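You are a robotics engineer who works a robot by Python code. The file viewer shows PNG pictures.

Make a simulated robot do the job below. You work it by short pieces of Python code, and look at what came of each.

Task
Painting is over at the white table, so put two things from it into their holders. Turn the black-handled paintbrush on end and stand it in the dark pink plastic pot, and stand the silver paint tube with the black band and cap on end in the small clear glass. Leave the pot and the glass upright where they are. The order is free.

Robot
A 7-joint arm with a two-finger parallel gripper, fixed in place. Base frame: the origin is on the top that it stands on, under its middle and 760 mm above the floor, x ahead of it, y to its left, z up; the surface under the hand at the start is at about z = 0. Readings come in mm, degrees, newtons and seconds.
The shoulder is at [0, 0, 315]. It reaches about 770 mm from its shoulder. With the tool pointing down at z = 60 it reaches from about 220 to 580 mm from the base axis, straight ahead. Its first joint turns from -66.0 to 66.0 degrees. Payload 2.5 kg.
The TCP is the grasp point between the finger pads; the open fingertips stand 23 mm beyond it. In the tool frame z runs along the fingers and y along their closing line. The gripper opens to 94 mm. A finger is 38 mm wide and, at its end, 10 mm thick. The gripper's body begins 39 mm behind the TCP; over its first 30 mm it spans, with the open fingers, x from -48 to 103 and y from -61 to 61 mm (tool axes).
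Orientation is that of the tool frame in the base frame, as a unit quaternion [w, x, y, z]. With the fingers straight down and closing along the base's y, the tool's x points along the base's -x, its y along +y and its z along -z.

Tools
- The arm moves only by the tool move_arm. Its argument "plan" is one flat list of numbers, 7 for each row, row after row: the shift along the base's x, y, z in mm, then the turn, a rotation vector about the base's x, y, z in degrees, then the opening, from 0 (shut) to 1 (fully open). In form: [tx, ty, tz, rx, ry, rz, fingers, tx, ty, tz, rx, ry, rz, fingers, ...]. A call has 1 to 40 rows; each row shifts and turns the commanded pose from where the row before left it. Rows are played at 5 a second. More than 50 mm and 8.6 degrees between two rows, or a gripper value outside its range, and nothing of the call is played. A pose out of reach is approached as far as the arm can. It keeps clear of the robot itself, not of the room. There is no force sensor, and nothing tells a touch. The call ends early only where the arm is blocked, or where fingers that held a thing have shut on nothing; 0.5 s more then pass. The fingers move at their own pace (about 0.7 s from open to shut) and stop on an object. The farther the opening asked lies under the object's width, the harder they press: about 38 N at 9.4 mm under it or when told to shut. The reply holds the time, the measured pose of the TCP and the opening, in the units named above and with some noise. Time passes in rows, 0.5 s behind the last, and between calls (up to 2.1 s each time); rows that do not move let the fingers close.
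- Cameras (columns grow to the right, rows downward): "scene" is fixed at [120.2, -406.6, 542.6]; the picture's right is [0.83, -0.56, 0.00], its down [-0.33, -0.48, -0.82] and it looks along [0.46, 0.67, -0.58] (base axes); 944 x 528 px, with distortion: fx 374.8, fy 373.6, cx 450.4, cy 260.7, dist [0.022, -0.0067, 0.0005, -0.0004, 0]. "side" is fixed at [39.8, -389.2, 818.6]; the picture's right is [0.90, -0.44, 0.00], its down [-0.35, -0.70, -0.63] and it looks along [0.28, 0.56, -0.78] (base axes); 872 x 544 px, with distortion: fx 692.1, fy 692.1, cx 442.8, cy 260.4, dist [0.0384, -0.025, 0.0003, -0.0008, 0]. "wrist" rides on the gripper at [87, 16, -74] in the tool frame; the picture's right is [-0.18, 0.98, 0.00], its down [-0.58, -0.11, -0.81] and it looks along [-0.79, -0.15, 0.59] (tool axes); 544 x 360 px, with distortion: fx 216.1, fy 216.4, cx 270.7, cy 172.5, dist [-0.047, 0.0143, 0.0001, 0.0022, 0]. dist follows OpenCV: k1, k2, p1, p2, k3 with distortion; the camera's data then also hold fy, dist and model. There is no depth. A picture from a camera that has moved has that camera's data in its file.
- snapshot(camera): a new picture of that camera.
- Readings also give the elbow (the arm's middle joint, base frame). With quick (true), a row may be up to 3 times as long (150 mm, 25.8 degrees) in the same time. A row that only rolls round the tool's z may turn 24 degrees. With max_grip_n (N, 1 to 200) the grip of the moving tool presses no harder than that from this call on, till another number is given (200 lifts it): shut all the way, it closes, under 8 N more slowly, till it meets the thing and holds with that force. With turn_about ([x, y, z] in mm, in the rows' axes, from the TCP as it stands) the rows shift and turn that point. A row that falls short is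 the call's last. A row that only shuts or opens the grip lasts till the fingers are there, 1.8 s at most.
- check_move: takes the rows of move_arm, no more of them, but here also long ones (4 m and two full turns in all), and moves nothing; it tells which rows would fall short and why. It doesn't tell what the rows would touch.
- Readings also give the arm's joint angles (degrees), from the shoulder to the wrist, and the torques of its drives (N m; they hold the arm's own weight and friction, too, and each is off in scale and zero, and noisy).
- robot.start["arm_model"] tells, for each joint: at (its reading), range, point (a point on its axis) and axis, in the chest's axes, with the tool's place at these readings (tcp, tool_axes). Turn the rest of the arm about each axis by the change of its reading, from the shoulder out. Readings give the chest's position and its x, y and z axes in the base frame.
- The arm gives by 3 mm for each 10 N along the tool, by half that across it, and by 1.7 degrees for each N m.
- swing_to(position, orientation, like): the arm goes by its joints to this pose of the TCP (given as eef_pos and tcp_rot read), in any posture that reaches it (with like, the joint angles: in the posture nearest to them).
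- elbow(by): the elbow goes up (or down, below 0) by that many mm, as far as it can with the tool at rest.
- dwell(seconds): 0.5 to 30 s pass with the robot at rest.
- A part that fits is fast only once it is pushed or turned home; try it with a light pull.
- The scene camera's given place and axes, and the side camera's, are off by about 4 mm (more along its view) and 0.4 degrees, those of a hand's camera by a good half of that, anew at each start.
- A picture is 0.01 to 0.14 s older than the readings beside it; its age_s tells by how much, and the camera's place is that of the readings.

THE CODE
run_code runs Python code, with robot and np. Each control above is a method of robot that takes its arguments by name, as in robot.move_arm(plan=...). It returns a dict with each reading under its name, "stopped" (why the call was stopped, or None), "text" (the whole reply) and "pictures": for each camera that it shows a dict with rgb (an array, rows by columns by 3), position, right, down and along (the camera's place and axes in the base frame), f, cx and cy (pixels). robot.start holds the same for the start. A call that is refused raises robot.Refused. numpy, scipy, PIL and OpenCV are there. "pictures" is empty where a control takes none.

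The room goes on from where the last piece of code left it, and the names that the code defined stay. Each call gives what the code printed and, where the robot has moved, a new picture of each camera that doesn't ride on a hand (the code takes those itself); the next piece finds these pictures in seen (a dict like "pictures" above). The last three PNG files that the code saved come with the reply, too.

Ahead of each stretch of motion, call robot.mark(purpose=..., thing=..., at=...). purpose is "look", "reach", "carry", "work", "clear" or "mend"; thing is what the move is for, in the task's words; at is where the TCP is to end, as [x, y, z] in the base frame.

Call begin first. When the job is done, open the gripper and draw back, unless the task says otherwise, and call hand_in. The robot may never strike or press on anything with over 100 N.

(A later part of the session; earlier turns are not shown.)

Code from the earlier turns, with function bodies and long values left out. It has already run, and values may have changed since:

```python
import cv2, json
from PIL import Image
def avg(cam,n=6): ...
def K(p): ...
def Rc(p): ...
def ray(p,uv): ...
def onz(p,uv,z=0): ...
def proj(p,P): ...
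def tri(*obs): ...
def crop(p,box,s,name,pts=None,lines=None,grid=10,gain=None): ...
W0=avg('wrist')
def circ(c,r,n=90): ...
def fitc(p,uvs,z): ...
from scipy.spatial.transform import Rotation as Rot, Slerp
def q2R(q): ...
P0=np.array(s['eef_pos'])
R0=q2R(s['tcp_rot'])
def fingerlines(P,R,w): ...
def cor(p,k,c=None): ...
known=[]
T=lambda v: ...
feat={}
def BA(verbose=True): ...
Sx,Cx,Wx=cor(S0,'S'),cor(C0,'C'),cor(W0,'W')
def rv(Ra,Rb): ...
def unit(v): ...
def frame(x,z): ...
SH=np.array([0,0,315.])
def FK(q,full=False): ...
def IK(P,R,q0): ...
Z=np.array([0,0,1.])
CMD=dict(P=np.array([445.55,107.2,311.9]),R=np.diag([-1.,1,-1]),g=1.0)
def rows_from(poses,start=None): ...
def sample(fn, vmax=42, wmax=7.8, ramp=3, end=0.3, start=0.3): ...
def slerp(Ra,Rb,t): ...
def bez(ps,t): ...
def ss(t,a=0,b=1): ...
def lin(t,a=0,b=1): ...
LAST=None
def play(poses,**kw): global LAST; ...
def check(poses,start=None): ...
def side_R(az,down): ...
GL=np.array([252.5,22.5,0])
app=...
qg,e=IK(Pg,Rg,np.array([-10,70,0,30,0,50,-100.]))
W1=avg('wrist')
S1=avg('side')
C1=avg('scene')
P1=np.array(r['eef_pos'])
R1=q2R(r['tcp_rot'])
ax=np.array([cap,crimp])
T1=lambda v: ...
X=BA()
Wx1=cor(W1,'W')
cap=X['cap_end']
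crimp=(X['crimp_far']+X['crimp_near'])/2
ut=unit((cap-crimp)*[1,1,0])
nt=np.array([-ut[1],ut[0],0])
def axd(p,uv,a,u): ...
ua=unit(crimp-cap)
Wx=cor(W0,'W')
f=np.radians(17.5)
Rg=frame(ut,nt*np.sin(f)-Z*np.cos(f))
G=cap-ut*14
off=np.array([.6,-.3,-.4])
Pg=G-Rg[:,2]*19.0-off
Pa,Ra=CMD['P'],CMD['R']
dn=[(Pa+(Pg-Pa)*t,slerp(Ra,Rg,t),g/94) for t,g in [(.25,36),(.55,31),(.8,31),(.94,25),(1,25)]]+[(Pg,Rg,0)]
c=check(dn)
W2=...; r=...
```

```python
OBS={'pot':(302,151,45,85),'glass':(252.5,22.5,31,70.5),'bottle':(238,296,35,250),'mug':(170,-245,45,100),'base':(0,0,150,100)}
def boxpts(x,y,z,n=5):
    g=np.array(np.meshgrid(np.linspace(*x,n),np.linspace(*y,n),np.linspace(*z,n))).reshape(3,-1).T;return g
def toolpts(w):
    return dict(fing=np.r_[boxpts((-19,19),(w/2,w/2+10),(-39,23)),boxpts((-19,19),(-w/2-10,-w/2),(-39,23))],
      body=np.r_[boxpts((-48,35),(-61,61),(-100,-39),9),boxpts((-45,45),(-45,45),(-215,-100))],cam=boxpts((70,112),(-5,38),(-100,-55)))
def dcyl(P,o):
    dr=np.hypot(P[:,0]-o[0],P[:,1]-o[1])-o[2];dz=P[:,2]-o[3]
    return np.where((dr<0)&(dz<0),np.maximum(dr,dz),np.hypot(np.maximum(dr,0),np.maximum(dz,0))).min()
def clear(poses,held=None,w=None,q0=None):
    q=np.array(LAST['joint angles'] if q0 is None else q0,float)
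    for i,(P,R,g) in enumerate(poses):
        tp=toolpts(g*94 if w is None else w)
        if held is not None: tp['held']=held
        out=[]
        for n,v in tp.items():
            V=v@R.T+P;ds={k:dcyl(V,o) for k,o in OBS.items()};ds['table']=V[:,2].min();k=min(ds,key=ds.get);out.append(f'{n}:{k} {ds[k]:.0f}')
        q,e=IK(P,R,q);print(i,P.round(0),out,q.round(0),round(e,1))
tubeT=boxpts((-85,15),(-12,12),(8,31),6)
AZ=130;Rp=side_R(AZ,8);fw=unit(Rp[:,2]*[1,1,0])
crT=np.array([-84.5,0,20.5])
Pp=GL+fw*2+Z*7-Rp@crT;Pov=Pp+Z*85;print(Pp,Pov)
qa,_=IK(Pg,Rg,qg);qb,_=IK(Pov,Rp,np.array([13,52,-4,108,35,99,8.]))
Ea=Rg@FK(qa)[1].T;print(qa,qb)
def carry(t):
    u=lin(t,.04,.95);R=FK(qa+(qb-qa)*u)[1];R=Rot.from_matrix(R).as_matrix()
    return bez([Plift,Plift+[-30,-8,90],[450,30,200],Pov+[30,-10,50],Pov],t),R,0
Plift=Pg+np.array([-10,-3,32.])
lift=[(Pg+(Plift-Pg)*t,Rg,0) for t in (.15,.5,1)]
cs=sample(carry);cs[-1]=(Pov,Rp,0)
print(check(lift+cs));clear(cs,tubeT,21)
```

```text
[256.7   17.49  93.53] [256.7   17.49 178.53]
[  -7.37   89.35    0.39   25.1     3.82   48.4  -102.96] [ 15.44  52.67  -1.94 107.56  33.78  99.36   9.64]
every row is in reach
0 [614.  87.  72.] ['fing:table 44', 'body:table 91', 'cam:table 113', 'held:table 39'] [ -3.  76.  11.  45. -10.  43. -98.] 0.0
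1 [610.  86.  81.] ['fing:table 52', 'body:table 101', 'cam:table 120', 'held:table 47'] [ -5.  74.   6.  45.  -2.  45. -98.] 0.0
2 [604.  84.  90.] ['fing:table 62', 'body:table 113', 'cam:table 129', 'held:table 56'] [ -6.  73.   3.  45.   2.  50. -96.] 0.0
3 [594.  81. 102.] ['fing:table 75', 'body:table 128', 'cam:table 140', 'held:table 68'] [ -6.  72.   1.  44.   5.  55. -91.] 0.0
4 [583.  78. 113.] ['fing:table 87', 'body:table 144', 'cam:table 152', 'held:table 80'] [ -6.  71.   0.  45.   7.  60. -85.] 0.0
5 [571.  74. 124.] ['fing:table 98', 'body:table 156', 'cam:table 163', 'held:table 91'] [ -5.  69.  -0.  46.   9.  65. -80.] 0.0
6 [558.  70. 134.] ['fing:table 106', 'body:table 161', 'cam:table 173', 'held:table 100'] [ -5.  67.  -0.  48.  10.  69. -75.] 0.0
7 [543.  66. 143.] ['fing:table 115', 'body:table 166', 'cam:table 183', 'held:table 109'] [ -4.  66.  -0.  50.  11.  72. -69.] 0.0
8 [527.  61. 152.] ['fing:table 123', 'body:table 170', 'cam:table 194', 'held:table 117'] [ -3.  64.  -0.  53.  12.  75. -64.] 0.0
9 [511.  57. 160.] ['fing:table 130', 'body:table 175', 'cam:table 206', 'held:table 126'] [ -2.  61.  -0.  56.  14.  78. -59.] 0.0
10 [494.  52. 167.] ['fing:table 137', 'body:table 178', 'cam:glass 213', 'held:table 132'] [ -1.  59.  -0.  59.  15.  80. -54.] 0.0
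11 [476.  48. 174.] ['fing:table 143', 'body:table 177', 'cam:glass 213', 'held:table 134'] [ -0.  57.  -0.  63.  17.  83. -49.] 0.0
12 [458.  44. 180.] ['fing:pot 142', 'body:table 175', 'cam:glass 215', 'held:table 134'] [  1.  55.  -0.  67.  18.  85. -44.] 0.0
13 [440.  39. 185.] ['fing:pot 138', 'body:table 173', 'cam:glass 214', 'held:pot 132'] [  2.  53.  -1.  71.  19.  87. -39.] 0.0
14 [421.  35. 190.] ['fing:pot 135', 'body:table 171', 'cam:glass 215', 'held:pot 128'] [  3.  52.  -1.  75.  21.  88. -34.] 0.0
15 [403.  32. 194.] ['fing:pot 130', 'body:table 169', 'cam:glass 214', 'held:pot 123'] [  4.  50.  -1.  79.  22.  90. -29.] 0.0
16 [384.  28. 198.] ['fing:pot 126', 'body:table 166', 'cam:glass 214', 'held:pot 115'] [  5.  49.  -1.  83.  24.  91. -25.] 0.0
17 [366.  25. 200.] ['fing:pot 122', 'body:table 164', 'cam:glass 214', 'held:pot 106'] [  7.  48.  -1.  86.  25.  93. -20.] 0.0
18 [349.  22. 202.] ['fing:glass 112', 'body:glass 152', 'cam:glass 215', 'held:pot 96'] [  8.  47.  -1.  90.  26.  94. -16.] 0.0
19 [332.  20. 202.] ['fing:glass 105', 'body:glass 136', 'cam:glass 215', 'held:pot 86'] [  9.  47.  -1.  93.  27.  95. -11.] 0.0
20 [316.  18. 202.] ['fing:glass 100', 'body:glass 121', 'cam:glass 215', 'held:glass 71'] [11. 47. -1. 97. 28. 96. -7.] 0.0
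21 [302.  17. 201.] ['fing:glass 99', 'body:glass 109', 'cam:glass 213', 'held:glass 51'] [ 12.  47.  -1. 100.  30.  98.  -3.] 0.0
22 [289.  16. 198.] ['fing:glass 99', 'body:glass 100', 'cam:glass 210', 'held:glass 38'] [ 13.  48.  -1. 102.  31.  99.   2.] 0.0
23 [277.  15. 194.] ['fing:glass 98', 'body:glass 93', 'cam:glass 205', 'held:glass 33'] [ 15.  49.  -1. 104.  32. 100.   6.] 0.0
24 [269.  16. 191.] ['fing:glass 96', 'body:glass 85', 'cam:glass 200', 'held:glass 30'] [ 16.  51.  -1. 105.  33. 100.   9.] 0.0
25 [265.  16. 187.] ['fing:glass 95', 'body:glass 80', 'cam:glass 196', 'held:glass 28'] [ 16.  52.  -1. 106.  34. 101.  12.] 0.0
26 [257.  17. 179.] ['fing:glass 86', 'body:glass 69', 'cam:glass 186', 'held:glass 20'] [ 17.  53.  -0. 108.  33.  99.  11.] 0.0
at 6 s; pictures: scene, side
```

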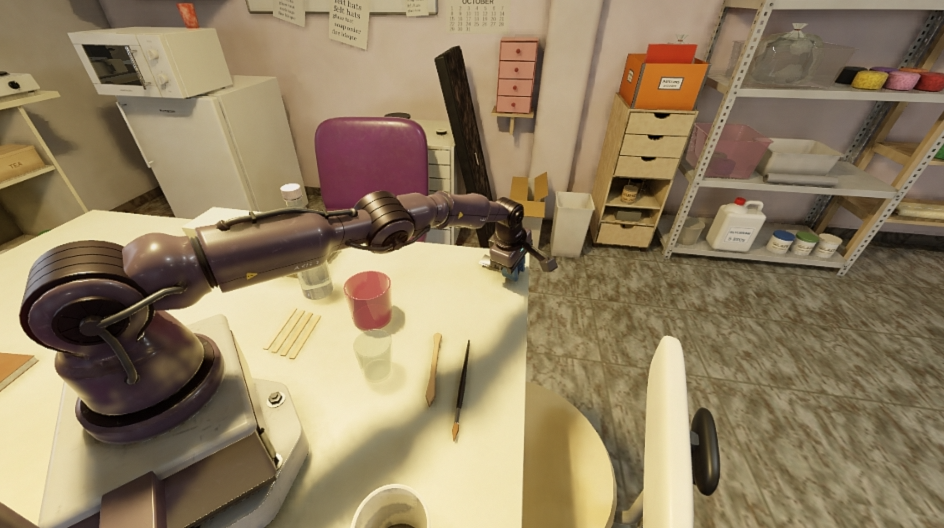

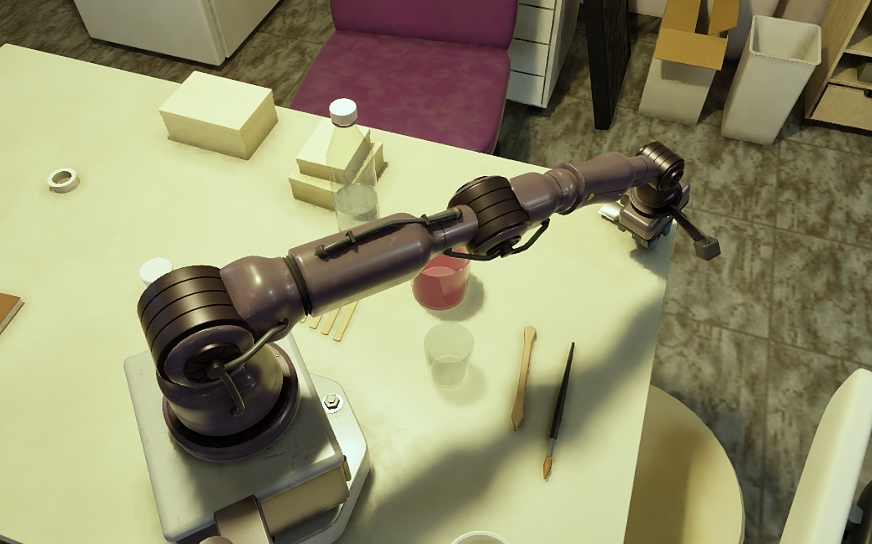

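```python
robot.mark(purpose='carry',thing='silver paint tube',at=[float(v) for v in Pp])
r=play(lift)
W3=robot.snapshot(camera='wrist')['pictures']['wrist']
def capc(W):
    g=W['rgb'][104:142,252:276].astype(float).mean(2);m=g<max(45,np.percentile(g,20)+20);v,u=np.nonzero(m);return np.array([u.mean()+252,v.mean()+104,m.sum()])
a,b=capc(W2),capc(W3);print(a,b)
crop(W3,(190,50,350,210),5,'a.png')
if r['stopped'] is None and r['opening']>19 and np.linalg.norm((a-b)[:2])<3:
    r=play(cs)
    W4=avg('wrist');S4=avg('side');C4=avg('scene');P4=np.array(r['eef_pos']);R4=q2R(r['tcp_rot'])
    axw=np.array([[14.5,0,19.5],crT])@R4.T+P4
    for p,k,box,sc,n in [(W4,'W',(120,20,420,230),4,'a.png'),(S4,'S',(390,220,560,400),6,'b.png'),(C4,'C',(310,250,440,395),7,'c.png')]:
        q=cor(p,k);crop(q,box,sc,n,lines=[proj(q,axw),proj(q,circ(GL+Z*70.5,31))])
```

```text
3 rows None 
 clock: 7.3
eef_pos: [618.5, 87.9, 61.1]
tcp_rot: [-0.125, 0.799, -0.581, 0.088]
opening: 20.7
joint angles: [0.4, 80.0, 21.8, 41.0, -23.2, 44.4, -93.1]
joint torques: [-0.05, -12.91, 0.97, -5.07, 0.1, -0.42, -0.05]
elbow: [301.0, 7.0, 342.4]
joints allow a turn about the tool's z of: [290.0, -90.0]
chest position: [-0.6, -0.1, 314.5]
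chest axes: [[1.0, 0.0, 0.0], [0.0, 1.0, 0.0], [0.0, 0.0, 1.0]]
err [-0.19 -0.83  0.48] [ 0.28 -0.   -0.18]
[264.66 124.59 676.  ] [264.54 125.37 622.  ]
27 rows stopped in row 8: the held thing left the tool; the commanded pose is now the measured one 
 clock: 9.3
eef_pos: [552.8, 68.5, 137.0]
tcp_rot: [0.007, -0.589, 0.803, 0.092]
opening: 0.1
joint angles: [4.0, 68.5, 20.7, 47.7, -10.4, 70.3, -63.9]
joint torques: [0.25, -12.78, 0.59, -4.31, 0.11, -0.07, -0.01]
elbow: [290.1, -11.0, 398.7]
joints allow a turn about the tool's z of: [250.0, -120.0]
chest position: [-0.6, -0.1, 314.5]
chest axes: [[1.0, 0.0, 0.0], [0.0, 1.0, 0.0], [0.0, 0.0, 1.0]]
stopped in row 8: the held thing left the tool; the commanded pose is now the measured one
err [296.1   51.01 -41.53] [ 27.51 -98.61  88.01]
at 9 s; pictures: scene, side, a.png, b.png, c.png
```

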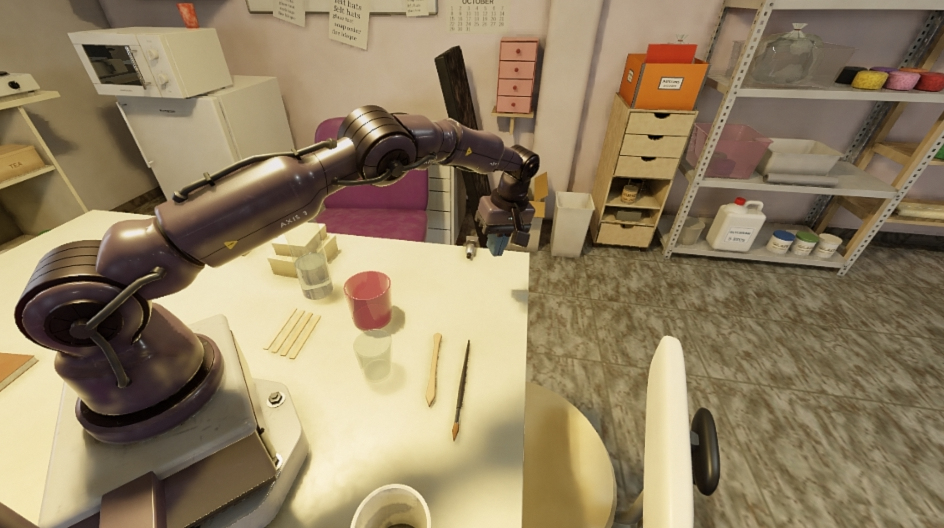

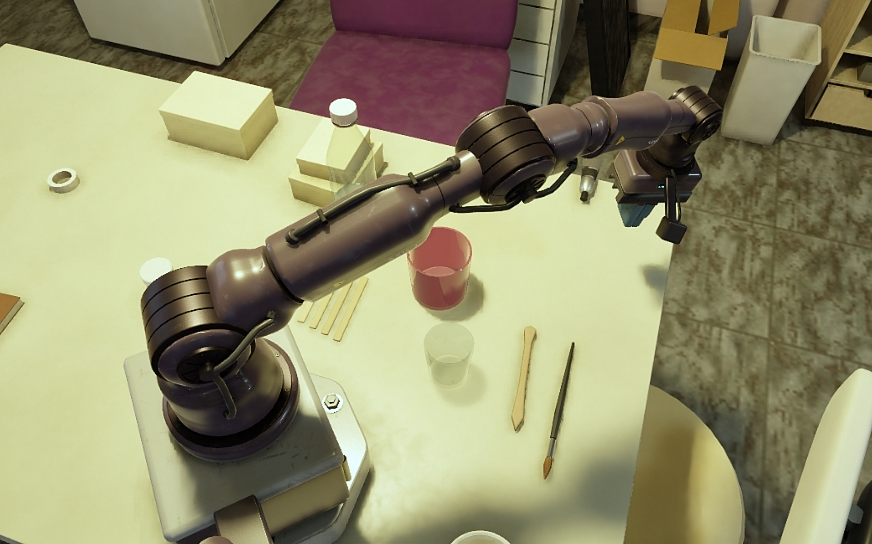

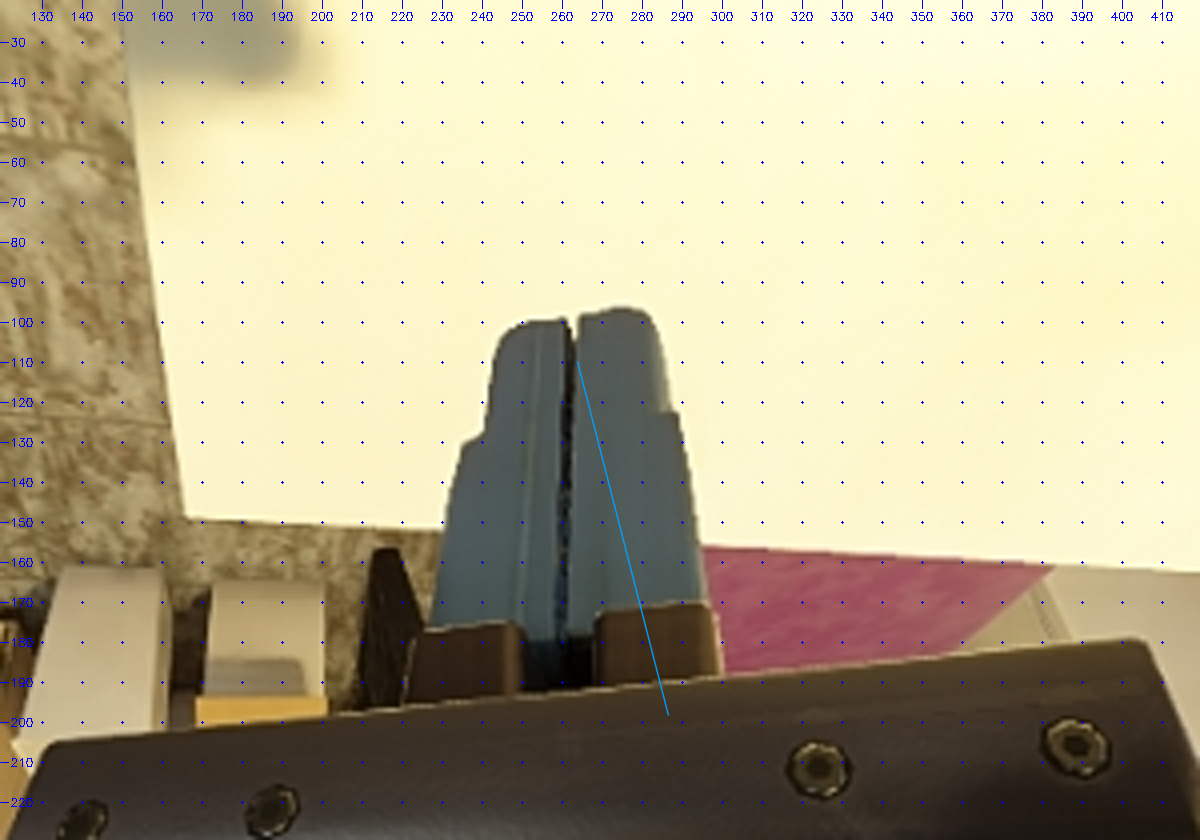

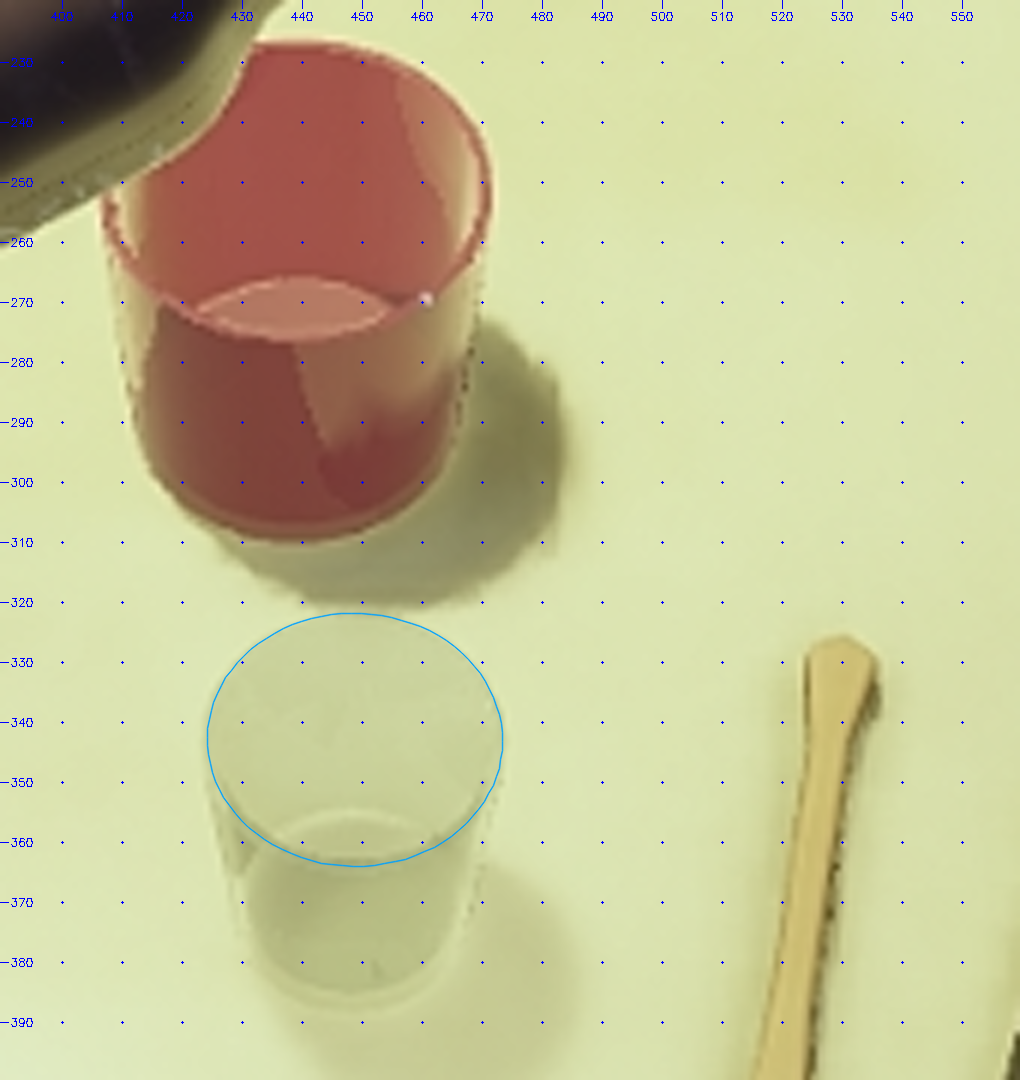

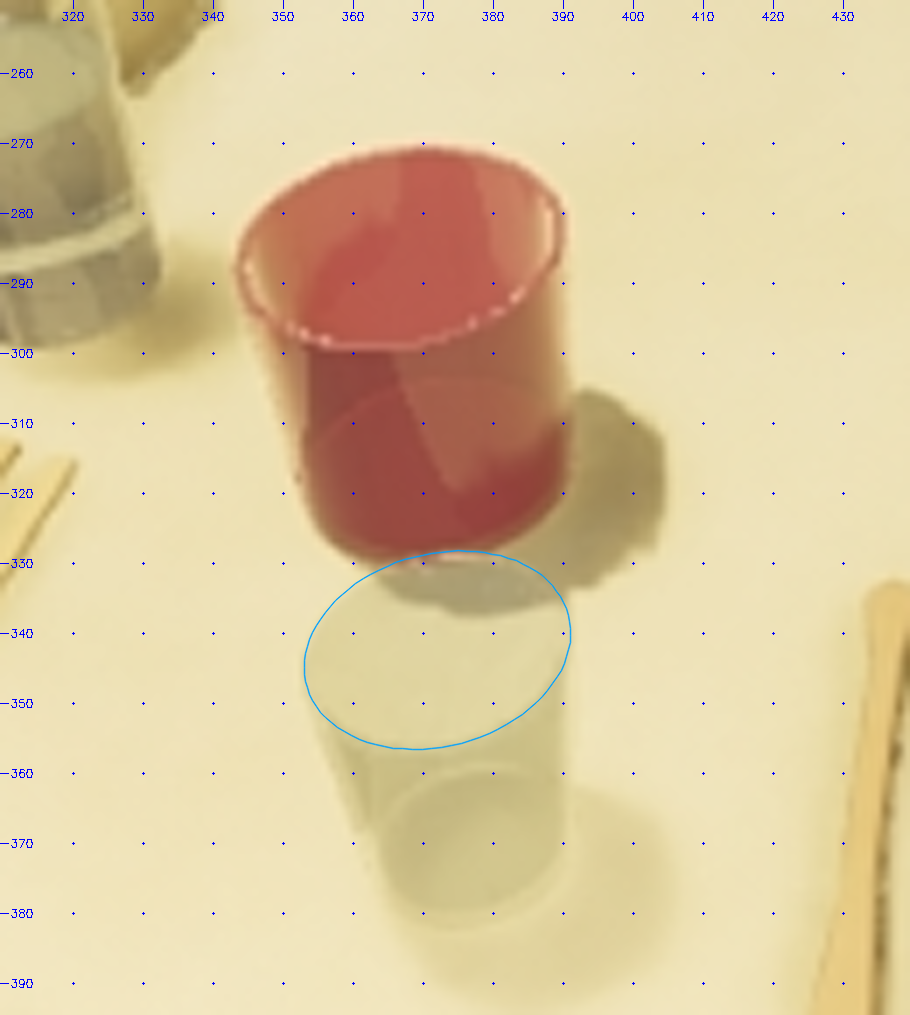

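```python
CMD.update(P=P4.copy(),R=R4.copy(),g=0)
S5=avg('side');C5=avg('scene')
crop(S5,(550,135,640,225),10,'a.png')
crop(C5,(445,215,505,275),15,'b.png')
im=np.hstack([W2['rgb'][70:210,205:335],W3['rgb'][70:210,205:335]]).astype(float)
im=(255*(im/255)**.7).astype(np.uint8)
Image.fromarray(cv2.resize(im,None,fx=6,fy=6,interpolation=cv2.INTER_CUBIC)).save('c.png')
print(np.abs(S5['rgb'][135:225,550:640].astype(int)-S4['rgb'][135:225,550:640]).max())
```

```text
2
at 9 s; pictures: a.png, b.png, c.png
```

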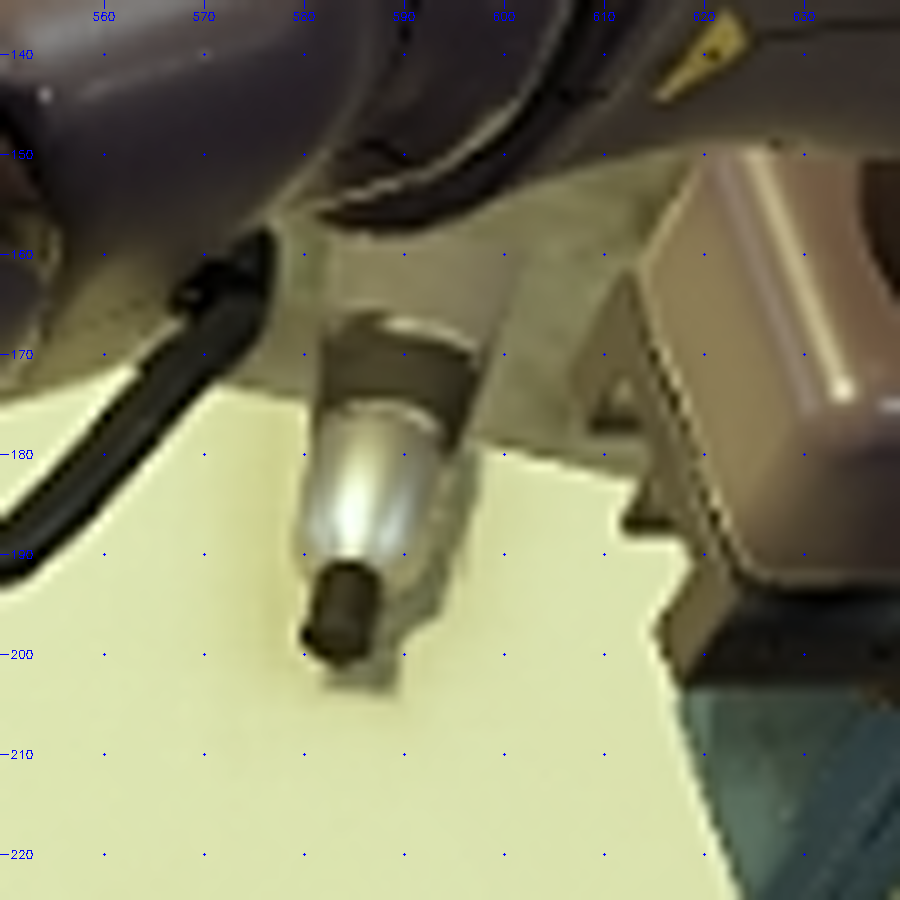

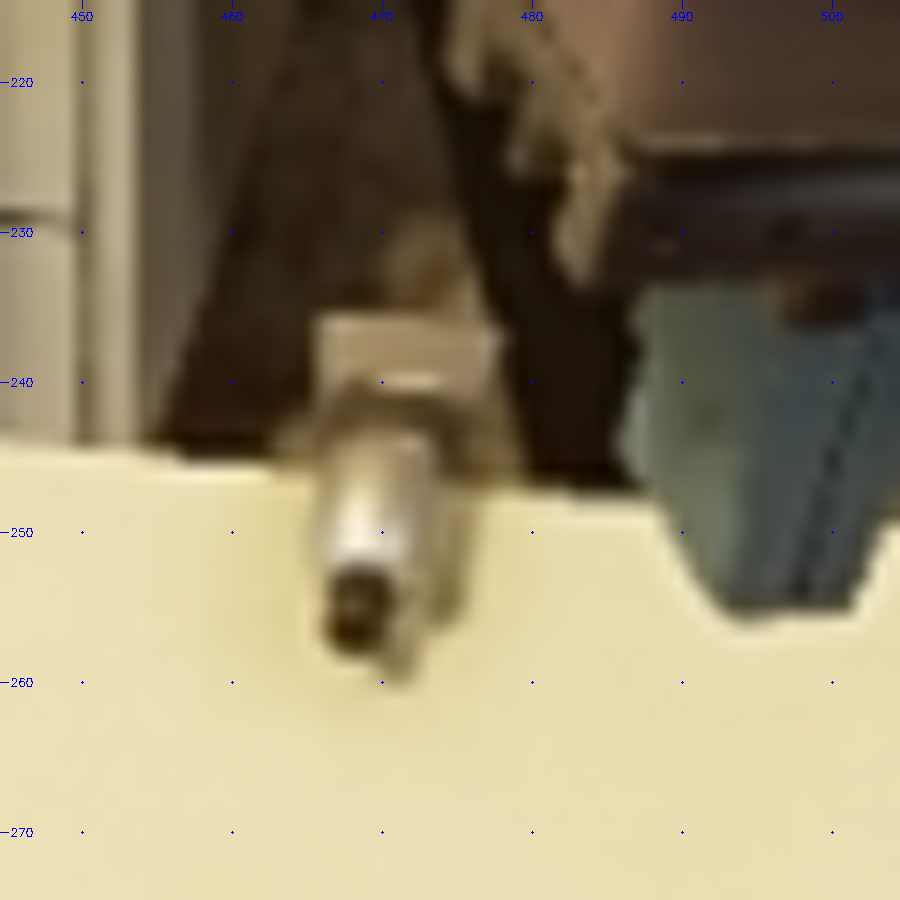

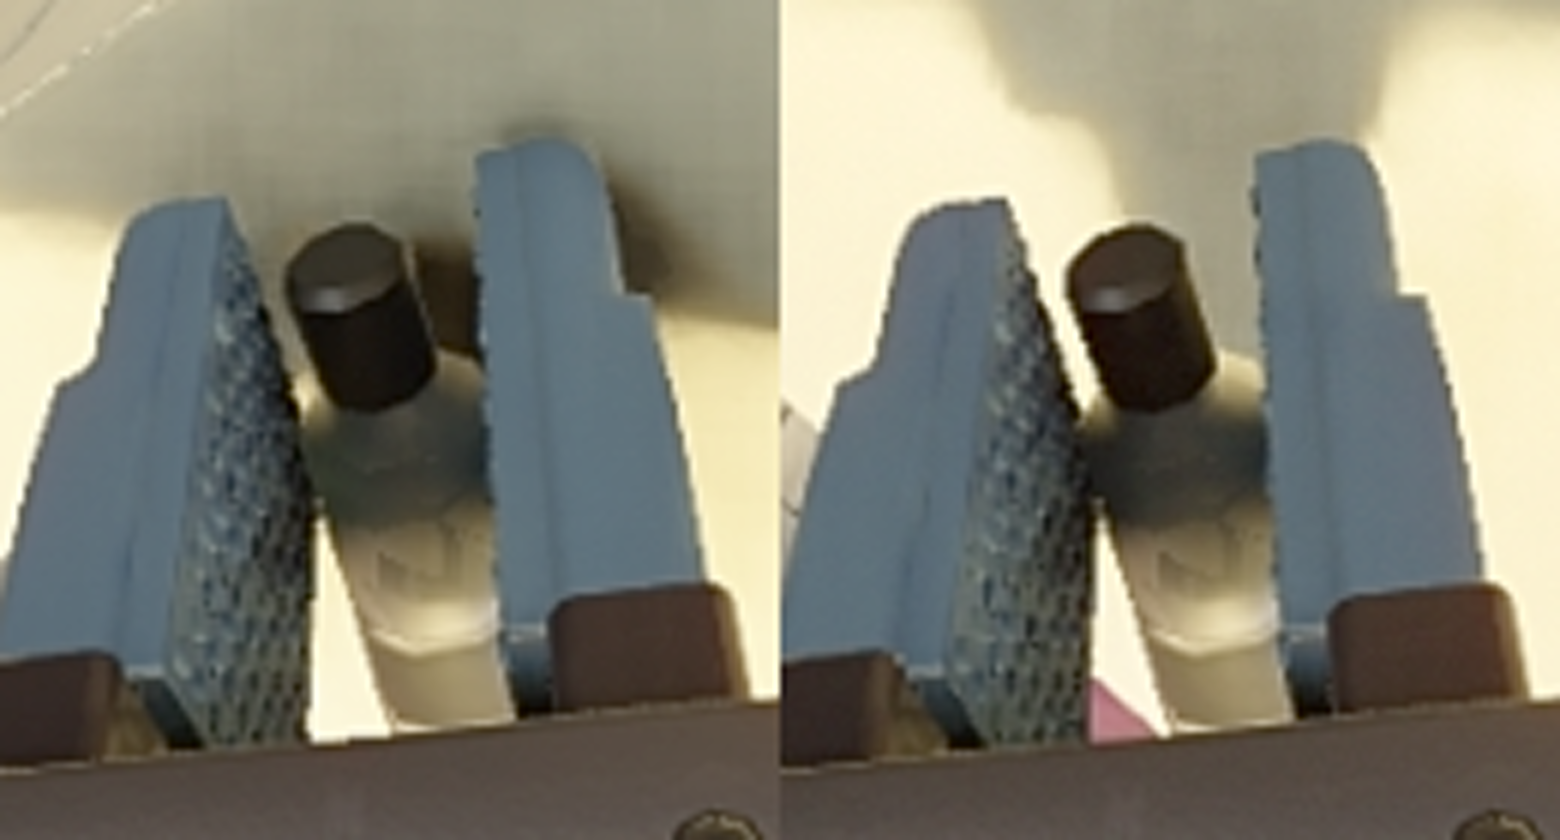

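```python
Sx5,Cx5=cor(S5,'S'),cor(C5,'C')
cS=onz(Sx5,(583.3,198.3),10);cC=onz(Cx5,(468.1,256),10);print(cS,cC)
k1,k2=onz(Cx5,(465.5,235.3),9),onz(Cx5,(478,236.3),9);print(k1,k2,np.linalg.norm(k1-k2))
b1,b2=onz(Sx5,(582,167),9.5),onz(Sx5,(598.7,170),9.5);print(b1,b2,(b1+b2)/2)
cap2=(cS+cC)/2;cr2=(k1+k2)/2
for v in (cr2-cC,(b1+b2)/2-cS): print(np.linalg.norm(v),np.degrees(np.arctan2(v[1],v[0])))
e1,e2=onz(Sx5,(571.5,173.2),0),onz(Sx5,(612,182.8),0);print(e1,e2,onz(Cx5,(446,243.8),0),onz(Cx5,(488,248.2),0))
u2=unit((cr2-cC)*[1,1,0])
t=np.linalg.solve(np.c_[u2[:2],(e1-e2)[:2]],(e1-cap2)[:2]);print('edge at',t,np.degrees(np.arctan2(*(e1-e2)[1::-1])))
print(np.hypot(*cap2[:2]),np.degrees(np.arctan2(cap2[1],cap2[0])))
n2=np.array([-u2[1],u2[0],0])
for tau in (25,30,35,40,45,50,60):
    f=np.radians(tau);zt=u2*np.sin(f)-Z*np.cos(f)
    for sg in (1,-1):
        R=frame(-u2*sg,zt)
        # lowest pad corner 1 mm over the table, 27 mm along the tube
        Cn=cap2+u2*27;Cn[2]=1;P=Cn-R@np.array([19*sg,0,23])
        print(tau,sg,P,round(np.linalg.norm(P-171*zt-SH)),IK(P,R,np.array([-20,80,0,30,30,30,0 if sg>0 else -150.])))
```

```text
[584.62 201.28  10.  ] [585.18 202.78  10.  ]
[638.8  287.12   9.  ] [663.43 263.85   9.  ] 33.892455607837014
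[622.99 262.98   9.5 ] [643.86 244.68   9.5 ] [633.43 253.83   9.5 ]
98.15077567486476 47.79688574581863
71.71819301245876 47.1166768996042
[605.87 265.94   0.  ] [653.48 217.18   0.  ] [579.51 293.43   0.  ] [657.92 213.57   0.  ]
edge at [59.76  0.4 ] 134.31895618792575
618.8119685881574 19.055240741137062
25 1 [608.08 227.59  29.87] 600 (array([-17.47,  92.39,  -0.98,  20.25,  18.27,  46.82, -40.25]), np.float64(0.00032869604422103293))
25 -1 [608.08 227.59  29.87] 600 (array([   4.37,   95.57,   69.21,   49.56,  -89.99,   42.21, -172.  ]), np.float64(20.769067793259833))
30 1 [606.37 225.7   30.42] 588 (array([-15.5 ,  85.85,   3.19,  35.16,  22.05,  35.3 , -48.21]), np.float64(0.00018209557517426776))
30 -1 [606.37 225.7   30.42] 588 (array([   6.64,   95.49,   68.26,   52.43,  -89.99,   37.04, -172.  ]), np.float64(18.13202773887757))
35 1 [604.63 223.79  30.74] 578 (array([-12.44,  83.02,   8.51,  43.31,  25.86,  27.21, -56.82]), np.float64(0.00032929441936819403))
35 -1 [604.63 223.79  30.74] 578 (array([   8.82,   95.44,   67.06,   55.12,  -89.99,   31.43, -172.  ]), np.float64(15.415632657240177))
40 1 [602.89 221.86  30.83] 568 (array([ -7.92,  82.03,  16.28,  49.15,  28.17,  20.29, -66.14]), np.float64(0.0005825048996665345))
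40 -1 [602.89 221.86  30.83] 568 (array([  10.83,   95.46,   65.63,   57.51,  -89.99,   25.42, -172.  ]), np.float64(12.736519619758974))
45 1 [601.14 219.94  30.7 ] 560 (array([ -1.37,  83.31,  27.88,  53.53,  24.16,  13.84, -72.85]), np.float64(0.000873153619222296))
45 -1 [601.14 219.94  30.7 ] 560 (array([  12.59,   95.57,   64.01,   59.51,  -89.99,   19.08, -172.  ]), np.float64(10.183332134224042))
50 1 [599.41 218.03  30.34] 554 (array([  5.99,  87.27,  41.27,  56.81,  10.58,   8.39, -72.46]), np.float64(0.000979876119954913))
50 -1 [599.41 218.03  30.34] 554 (array([ -19.16,   80.57,  -11.73,   56.84,  -77.9 ,  -31.49, -115.3 ]), np.float64(0.001061387283576816))
60 1 [596.04 214.31  28.95] 546 (array([ -13.21,   81.27,   -2.43,   60.59,  116.94,   35.42, -138.91]), np.float64(0.0014463627292563962))
60 -1 [596.04 214.31  28.95] 546 (array([ -14.59,   81.37,   -4.97,   60.63,  -61.52,  -36.66, -137.92]), np.float64(0.000580884109891736))
at 9 s; pictures: none, as the robot has not moved
```

```python
hd=np.radians(47.5);u2=np.array([np.cos(hd),np.sin(hd),0])
def tubegrasp(cap2,u2,tau=26,s0=20,h=1.0):
    f=np.radians(tau);R=frame(-u2,u2*np.sin(f)-Z*np.cos(f));Cn=cap2+u2*s0;Cn[2]=h
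    return Cn-R@np.array([19,0,23]),R
Pg,Rg=tubegrasp(cap2,u2);print(Pg,np.linalg.norm(Pg-171*Rg[:,2]-SH))
Ppre=Pg+Z*36-u2*10
Pa,Ra=CMD['P'],CMD['R']
app=sample(lambda t:(bez([Pa,Ppre+[-20,-40,55],Ppre],t),slerp(Ra,Rg,t),50/94*lin(t,-.1,.5)),vmax=35)
c=check(app+[(Pg,Rg,.5)]);print(c);clear(app+[(Pg,Rg,.5)])
if c.startswith('every'):
    robot.mark(purpose='mend',thing='silver paint tube',at=[float(v) for v in Pg])
    r=play(app,max_grip_n=36)
    W6=avg('wrist');S6=avg('side');C6=avg('scene');P6=np.array(r['eef_pos']);R6=q2R(r['tcp_rot'])
    q=cor(W6,'W');crop(q,(180,20,370,200),6,'a.png',lines=[proj(q,l) for l in fingerlines(P6,R6,r['opening'])]+[proj(q,[cap2,cap2+u2*99.3-Z*1.3])])
```

```text
[603.14 221.93  30.  ] 591.8376367825886
every row is in reach
0 [555.  78. 135.] ['fing:table 108', 'body:table 161', 'cam:table 174'] [ -1.  68.   9.  48.   1.  69. -67.] 0.0
1 [559.  95. 132.] ['fing:table 104', 'body:table 158', 'cam:table 168'] [ -5.  68.   4.  48.   8.  67. -66.] 0.0
2 [565. 119. 126.] ['fing:table 98', 'body:table 152', 'cam:table 157'] [ -7.  69.   2.  47.  12.  63. -63.] 0.0
3 [573. 150. 115.] ['fing:table 86', 'body:table 140', 'cam:table 139'] [-10.  70.   1.  47.  15.  57. -59.] 0.0
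4 [582. 178. 100.] ['fing:table 71', 'body:table 123', 'cam:table 115'] [-13.  72.   1.  46.  18.  50. -54.] 0.0
5 [589. 198.  85.] ['fing:table 56', 'body:table 107', 'cam:table 93'] [-15.  74.   0.  46.  20.  44. -50.] 0.0
6 [594. 209.  73.] ['fing:table 44', 'body:table 94', 'cam:table 76'] [-16.  76.   0.  45.  21.  40. -47.] 0.0
7 [596. 215.  66.] ['fing:table 37', 'body:table 86', 'cam:table 66'] [-16.  77.   0.  44.  22.  38. -46.] 0.0
8 [603. 222.  30.] ['fing:table 1', 'body:table 50', 'cam:table 30'] [-17.  87.  -0.  32.  21.  40. -44.] 0.0
8 rows None 
 clock: 11.2
eef_pos: [595.0, 214.4, 64.2]
tcp_rot: [0.206, -0.394, 0.891, 0.092]
opening: 50.0
joint angles: [-9.2, 78.7, 18.8, 44.2, -4.2, 36.7, -35.2]
joint torques: [0.41, -13.17, 0.91, -4.63, 0.16, -0.55, -0.03]
elbow: [296.4, 58.7, 345.9]
joints allow a turn about the tool's z of: [230.0, -150.0]
chest position: [-0.6, -0.1, 314.5]
chest axes: [[1.0, 0.0, 0.0], [0.0, 1.0, 0.0], [0.0, 0.0, 1.0]]
err [-1.39 -0.16 -1.8 ] [0.12 0.02 0.23]
at 11 s; pictures: scene, side, a.png
```

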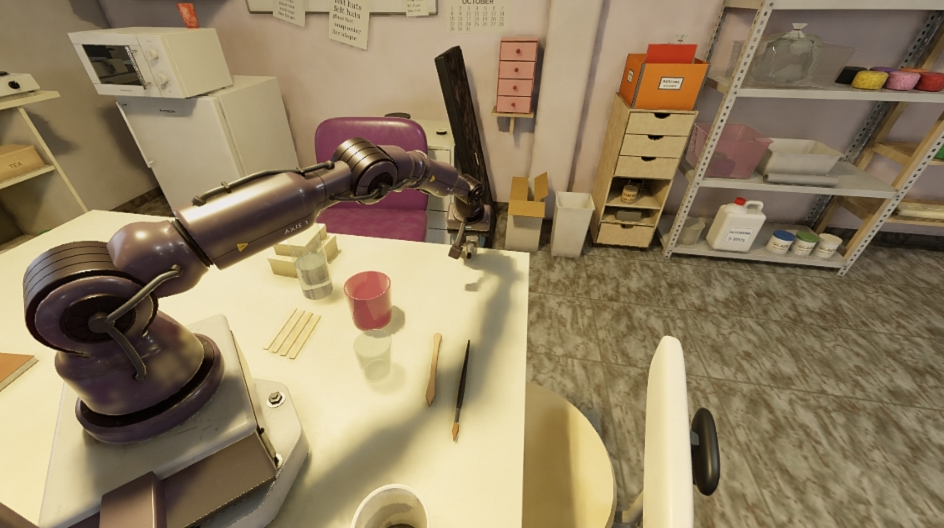

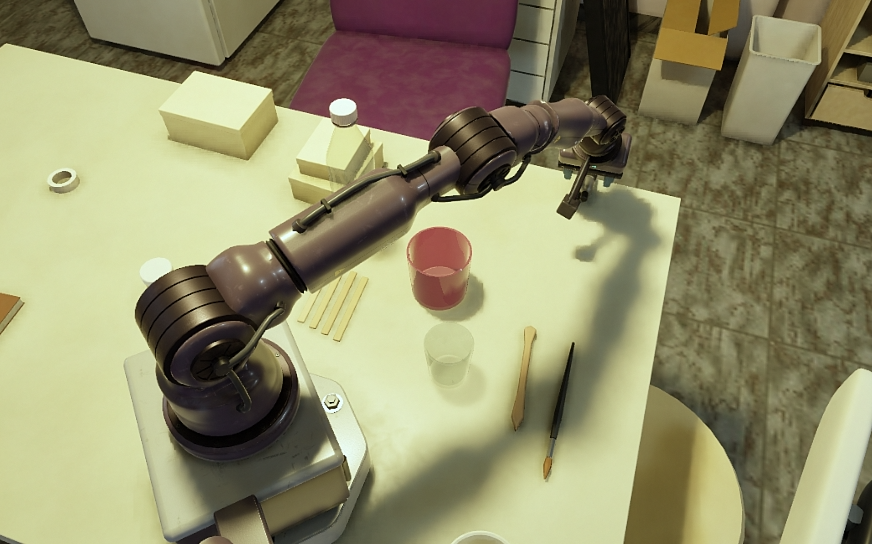

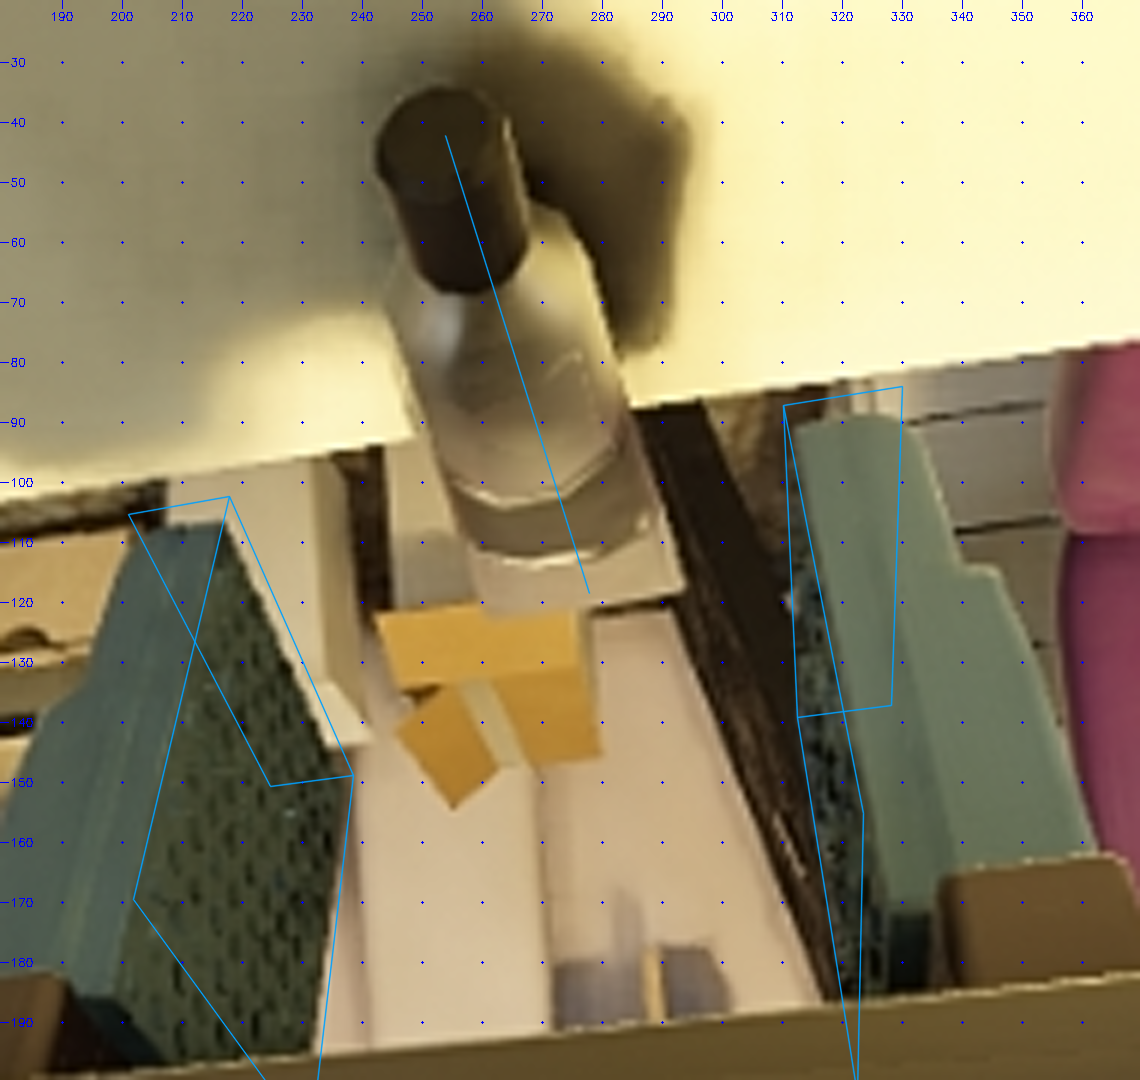

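```python
Wx6=cor(W6,'W')
c6=onz(Wx6,(253.3,43.7),10);print(c6,cap2,tri((Wx6,(253.3,43.7)),(Sx5,(583.3,198.3))))
print(axd(Wx6,(253.3,43.7),cap2,u2),axd(Wx6,(277,120.5),cap2,u2),R6.T@(W6['position']-CMD['P']))
Pg,Rg=tubegrasp(cap2,u2,s0=21,h=1.0)
Pa=CMD['P']
dn=[(Pa+(Pg-Pa)*t,Rg,g/94) for t,g in [(.25,50),(.58,44),(.85,38),(1,38)]]+[(Pg,Rg,0)]
r=play(dn)
W7=avg('wrist');P7=np.array(r['eef_pos']);R7=q2R(r['tcp_rot'])
q=cor(W7,'W');crop(q,(190,50,350,210),6,'a.png',lines=[proj(q,[cap2,cap2+u2*99.3-Z*1.3])])
print(R7.T@(W7['position']-CMD['P']))
```

```text
[585.92 202.44  10.  ] [584.9  202.03  10.  ] (array([583.28, 200.11,  12.5 ]), [0.5, 0.5])
(np.float64(0.9), np.float64(0.5)) (np.float64(100.3), np.float64(1.1)) [ 86.94  16.91 -75.36]
5 rows None 
 clock: 12.9
eef_pos: [602.0, 223.5, 30.1]
tcp_rot: [0.207, -0.392, 0.892, 0.091]
opening: 23.2
joint angles: [-11.6, 87.5, 18.7, 32.3, -4.3, 39.4, -35.7]
joint torques: [0.4, -13.57, 0.46, -5.11, 0.22, -0.5, -0.03]
elbow: [294.1, 69.3, 301.5]
joints allow a turn about the tool's z of: [220.0, -150.0]
chest position: [-0.6, -0.1, 314.5]
chest axes: [[1.0, 0.0, 0.0], [0.0, 1.0, 0.0], [0.0, 0.0, 1.0]]
err [-1.82  0.83  0.1 ] [ 0.1  -0.09 -0.05]
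[ 85.5   15.92 -75.47]
at 13 s; pictures: scene, side, a.png
```

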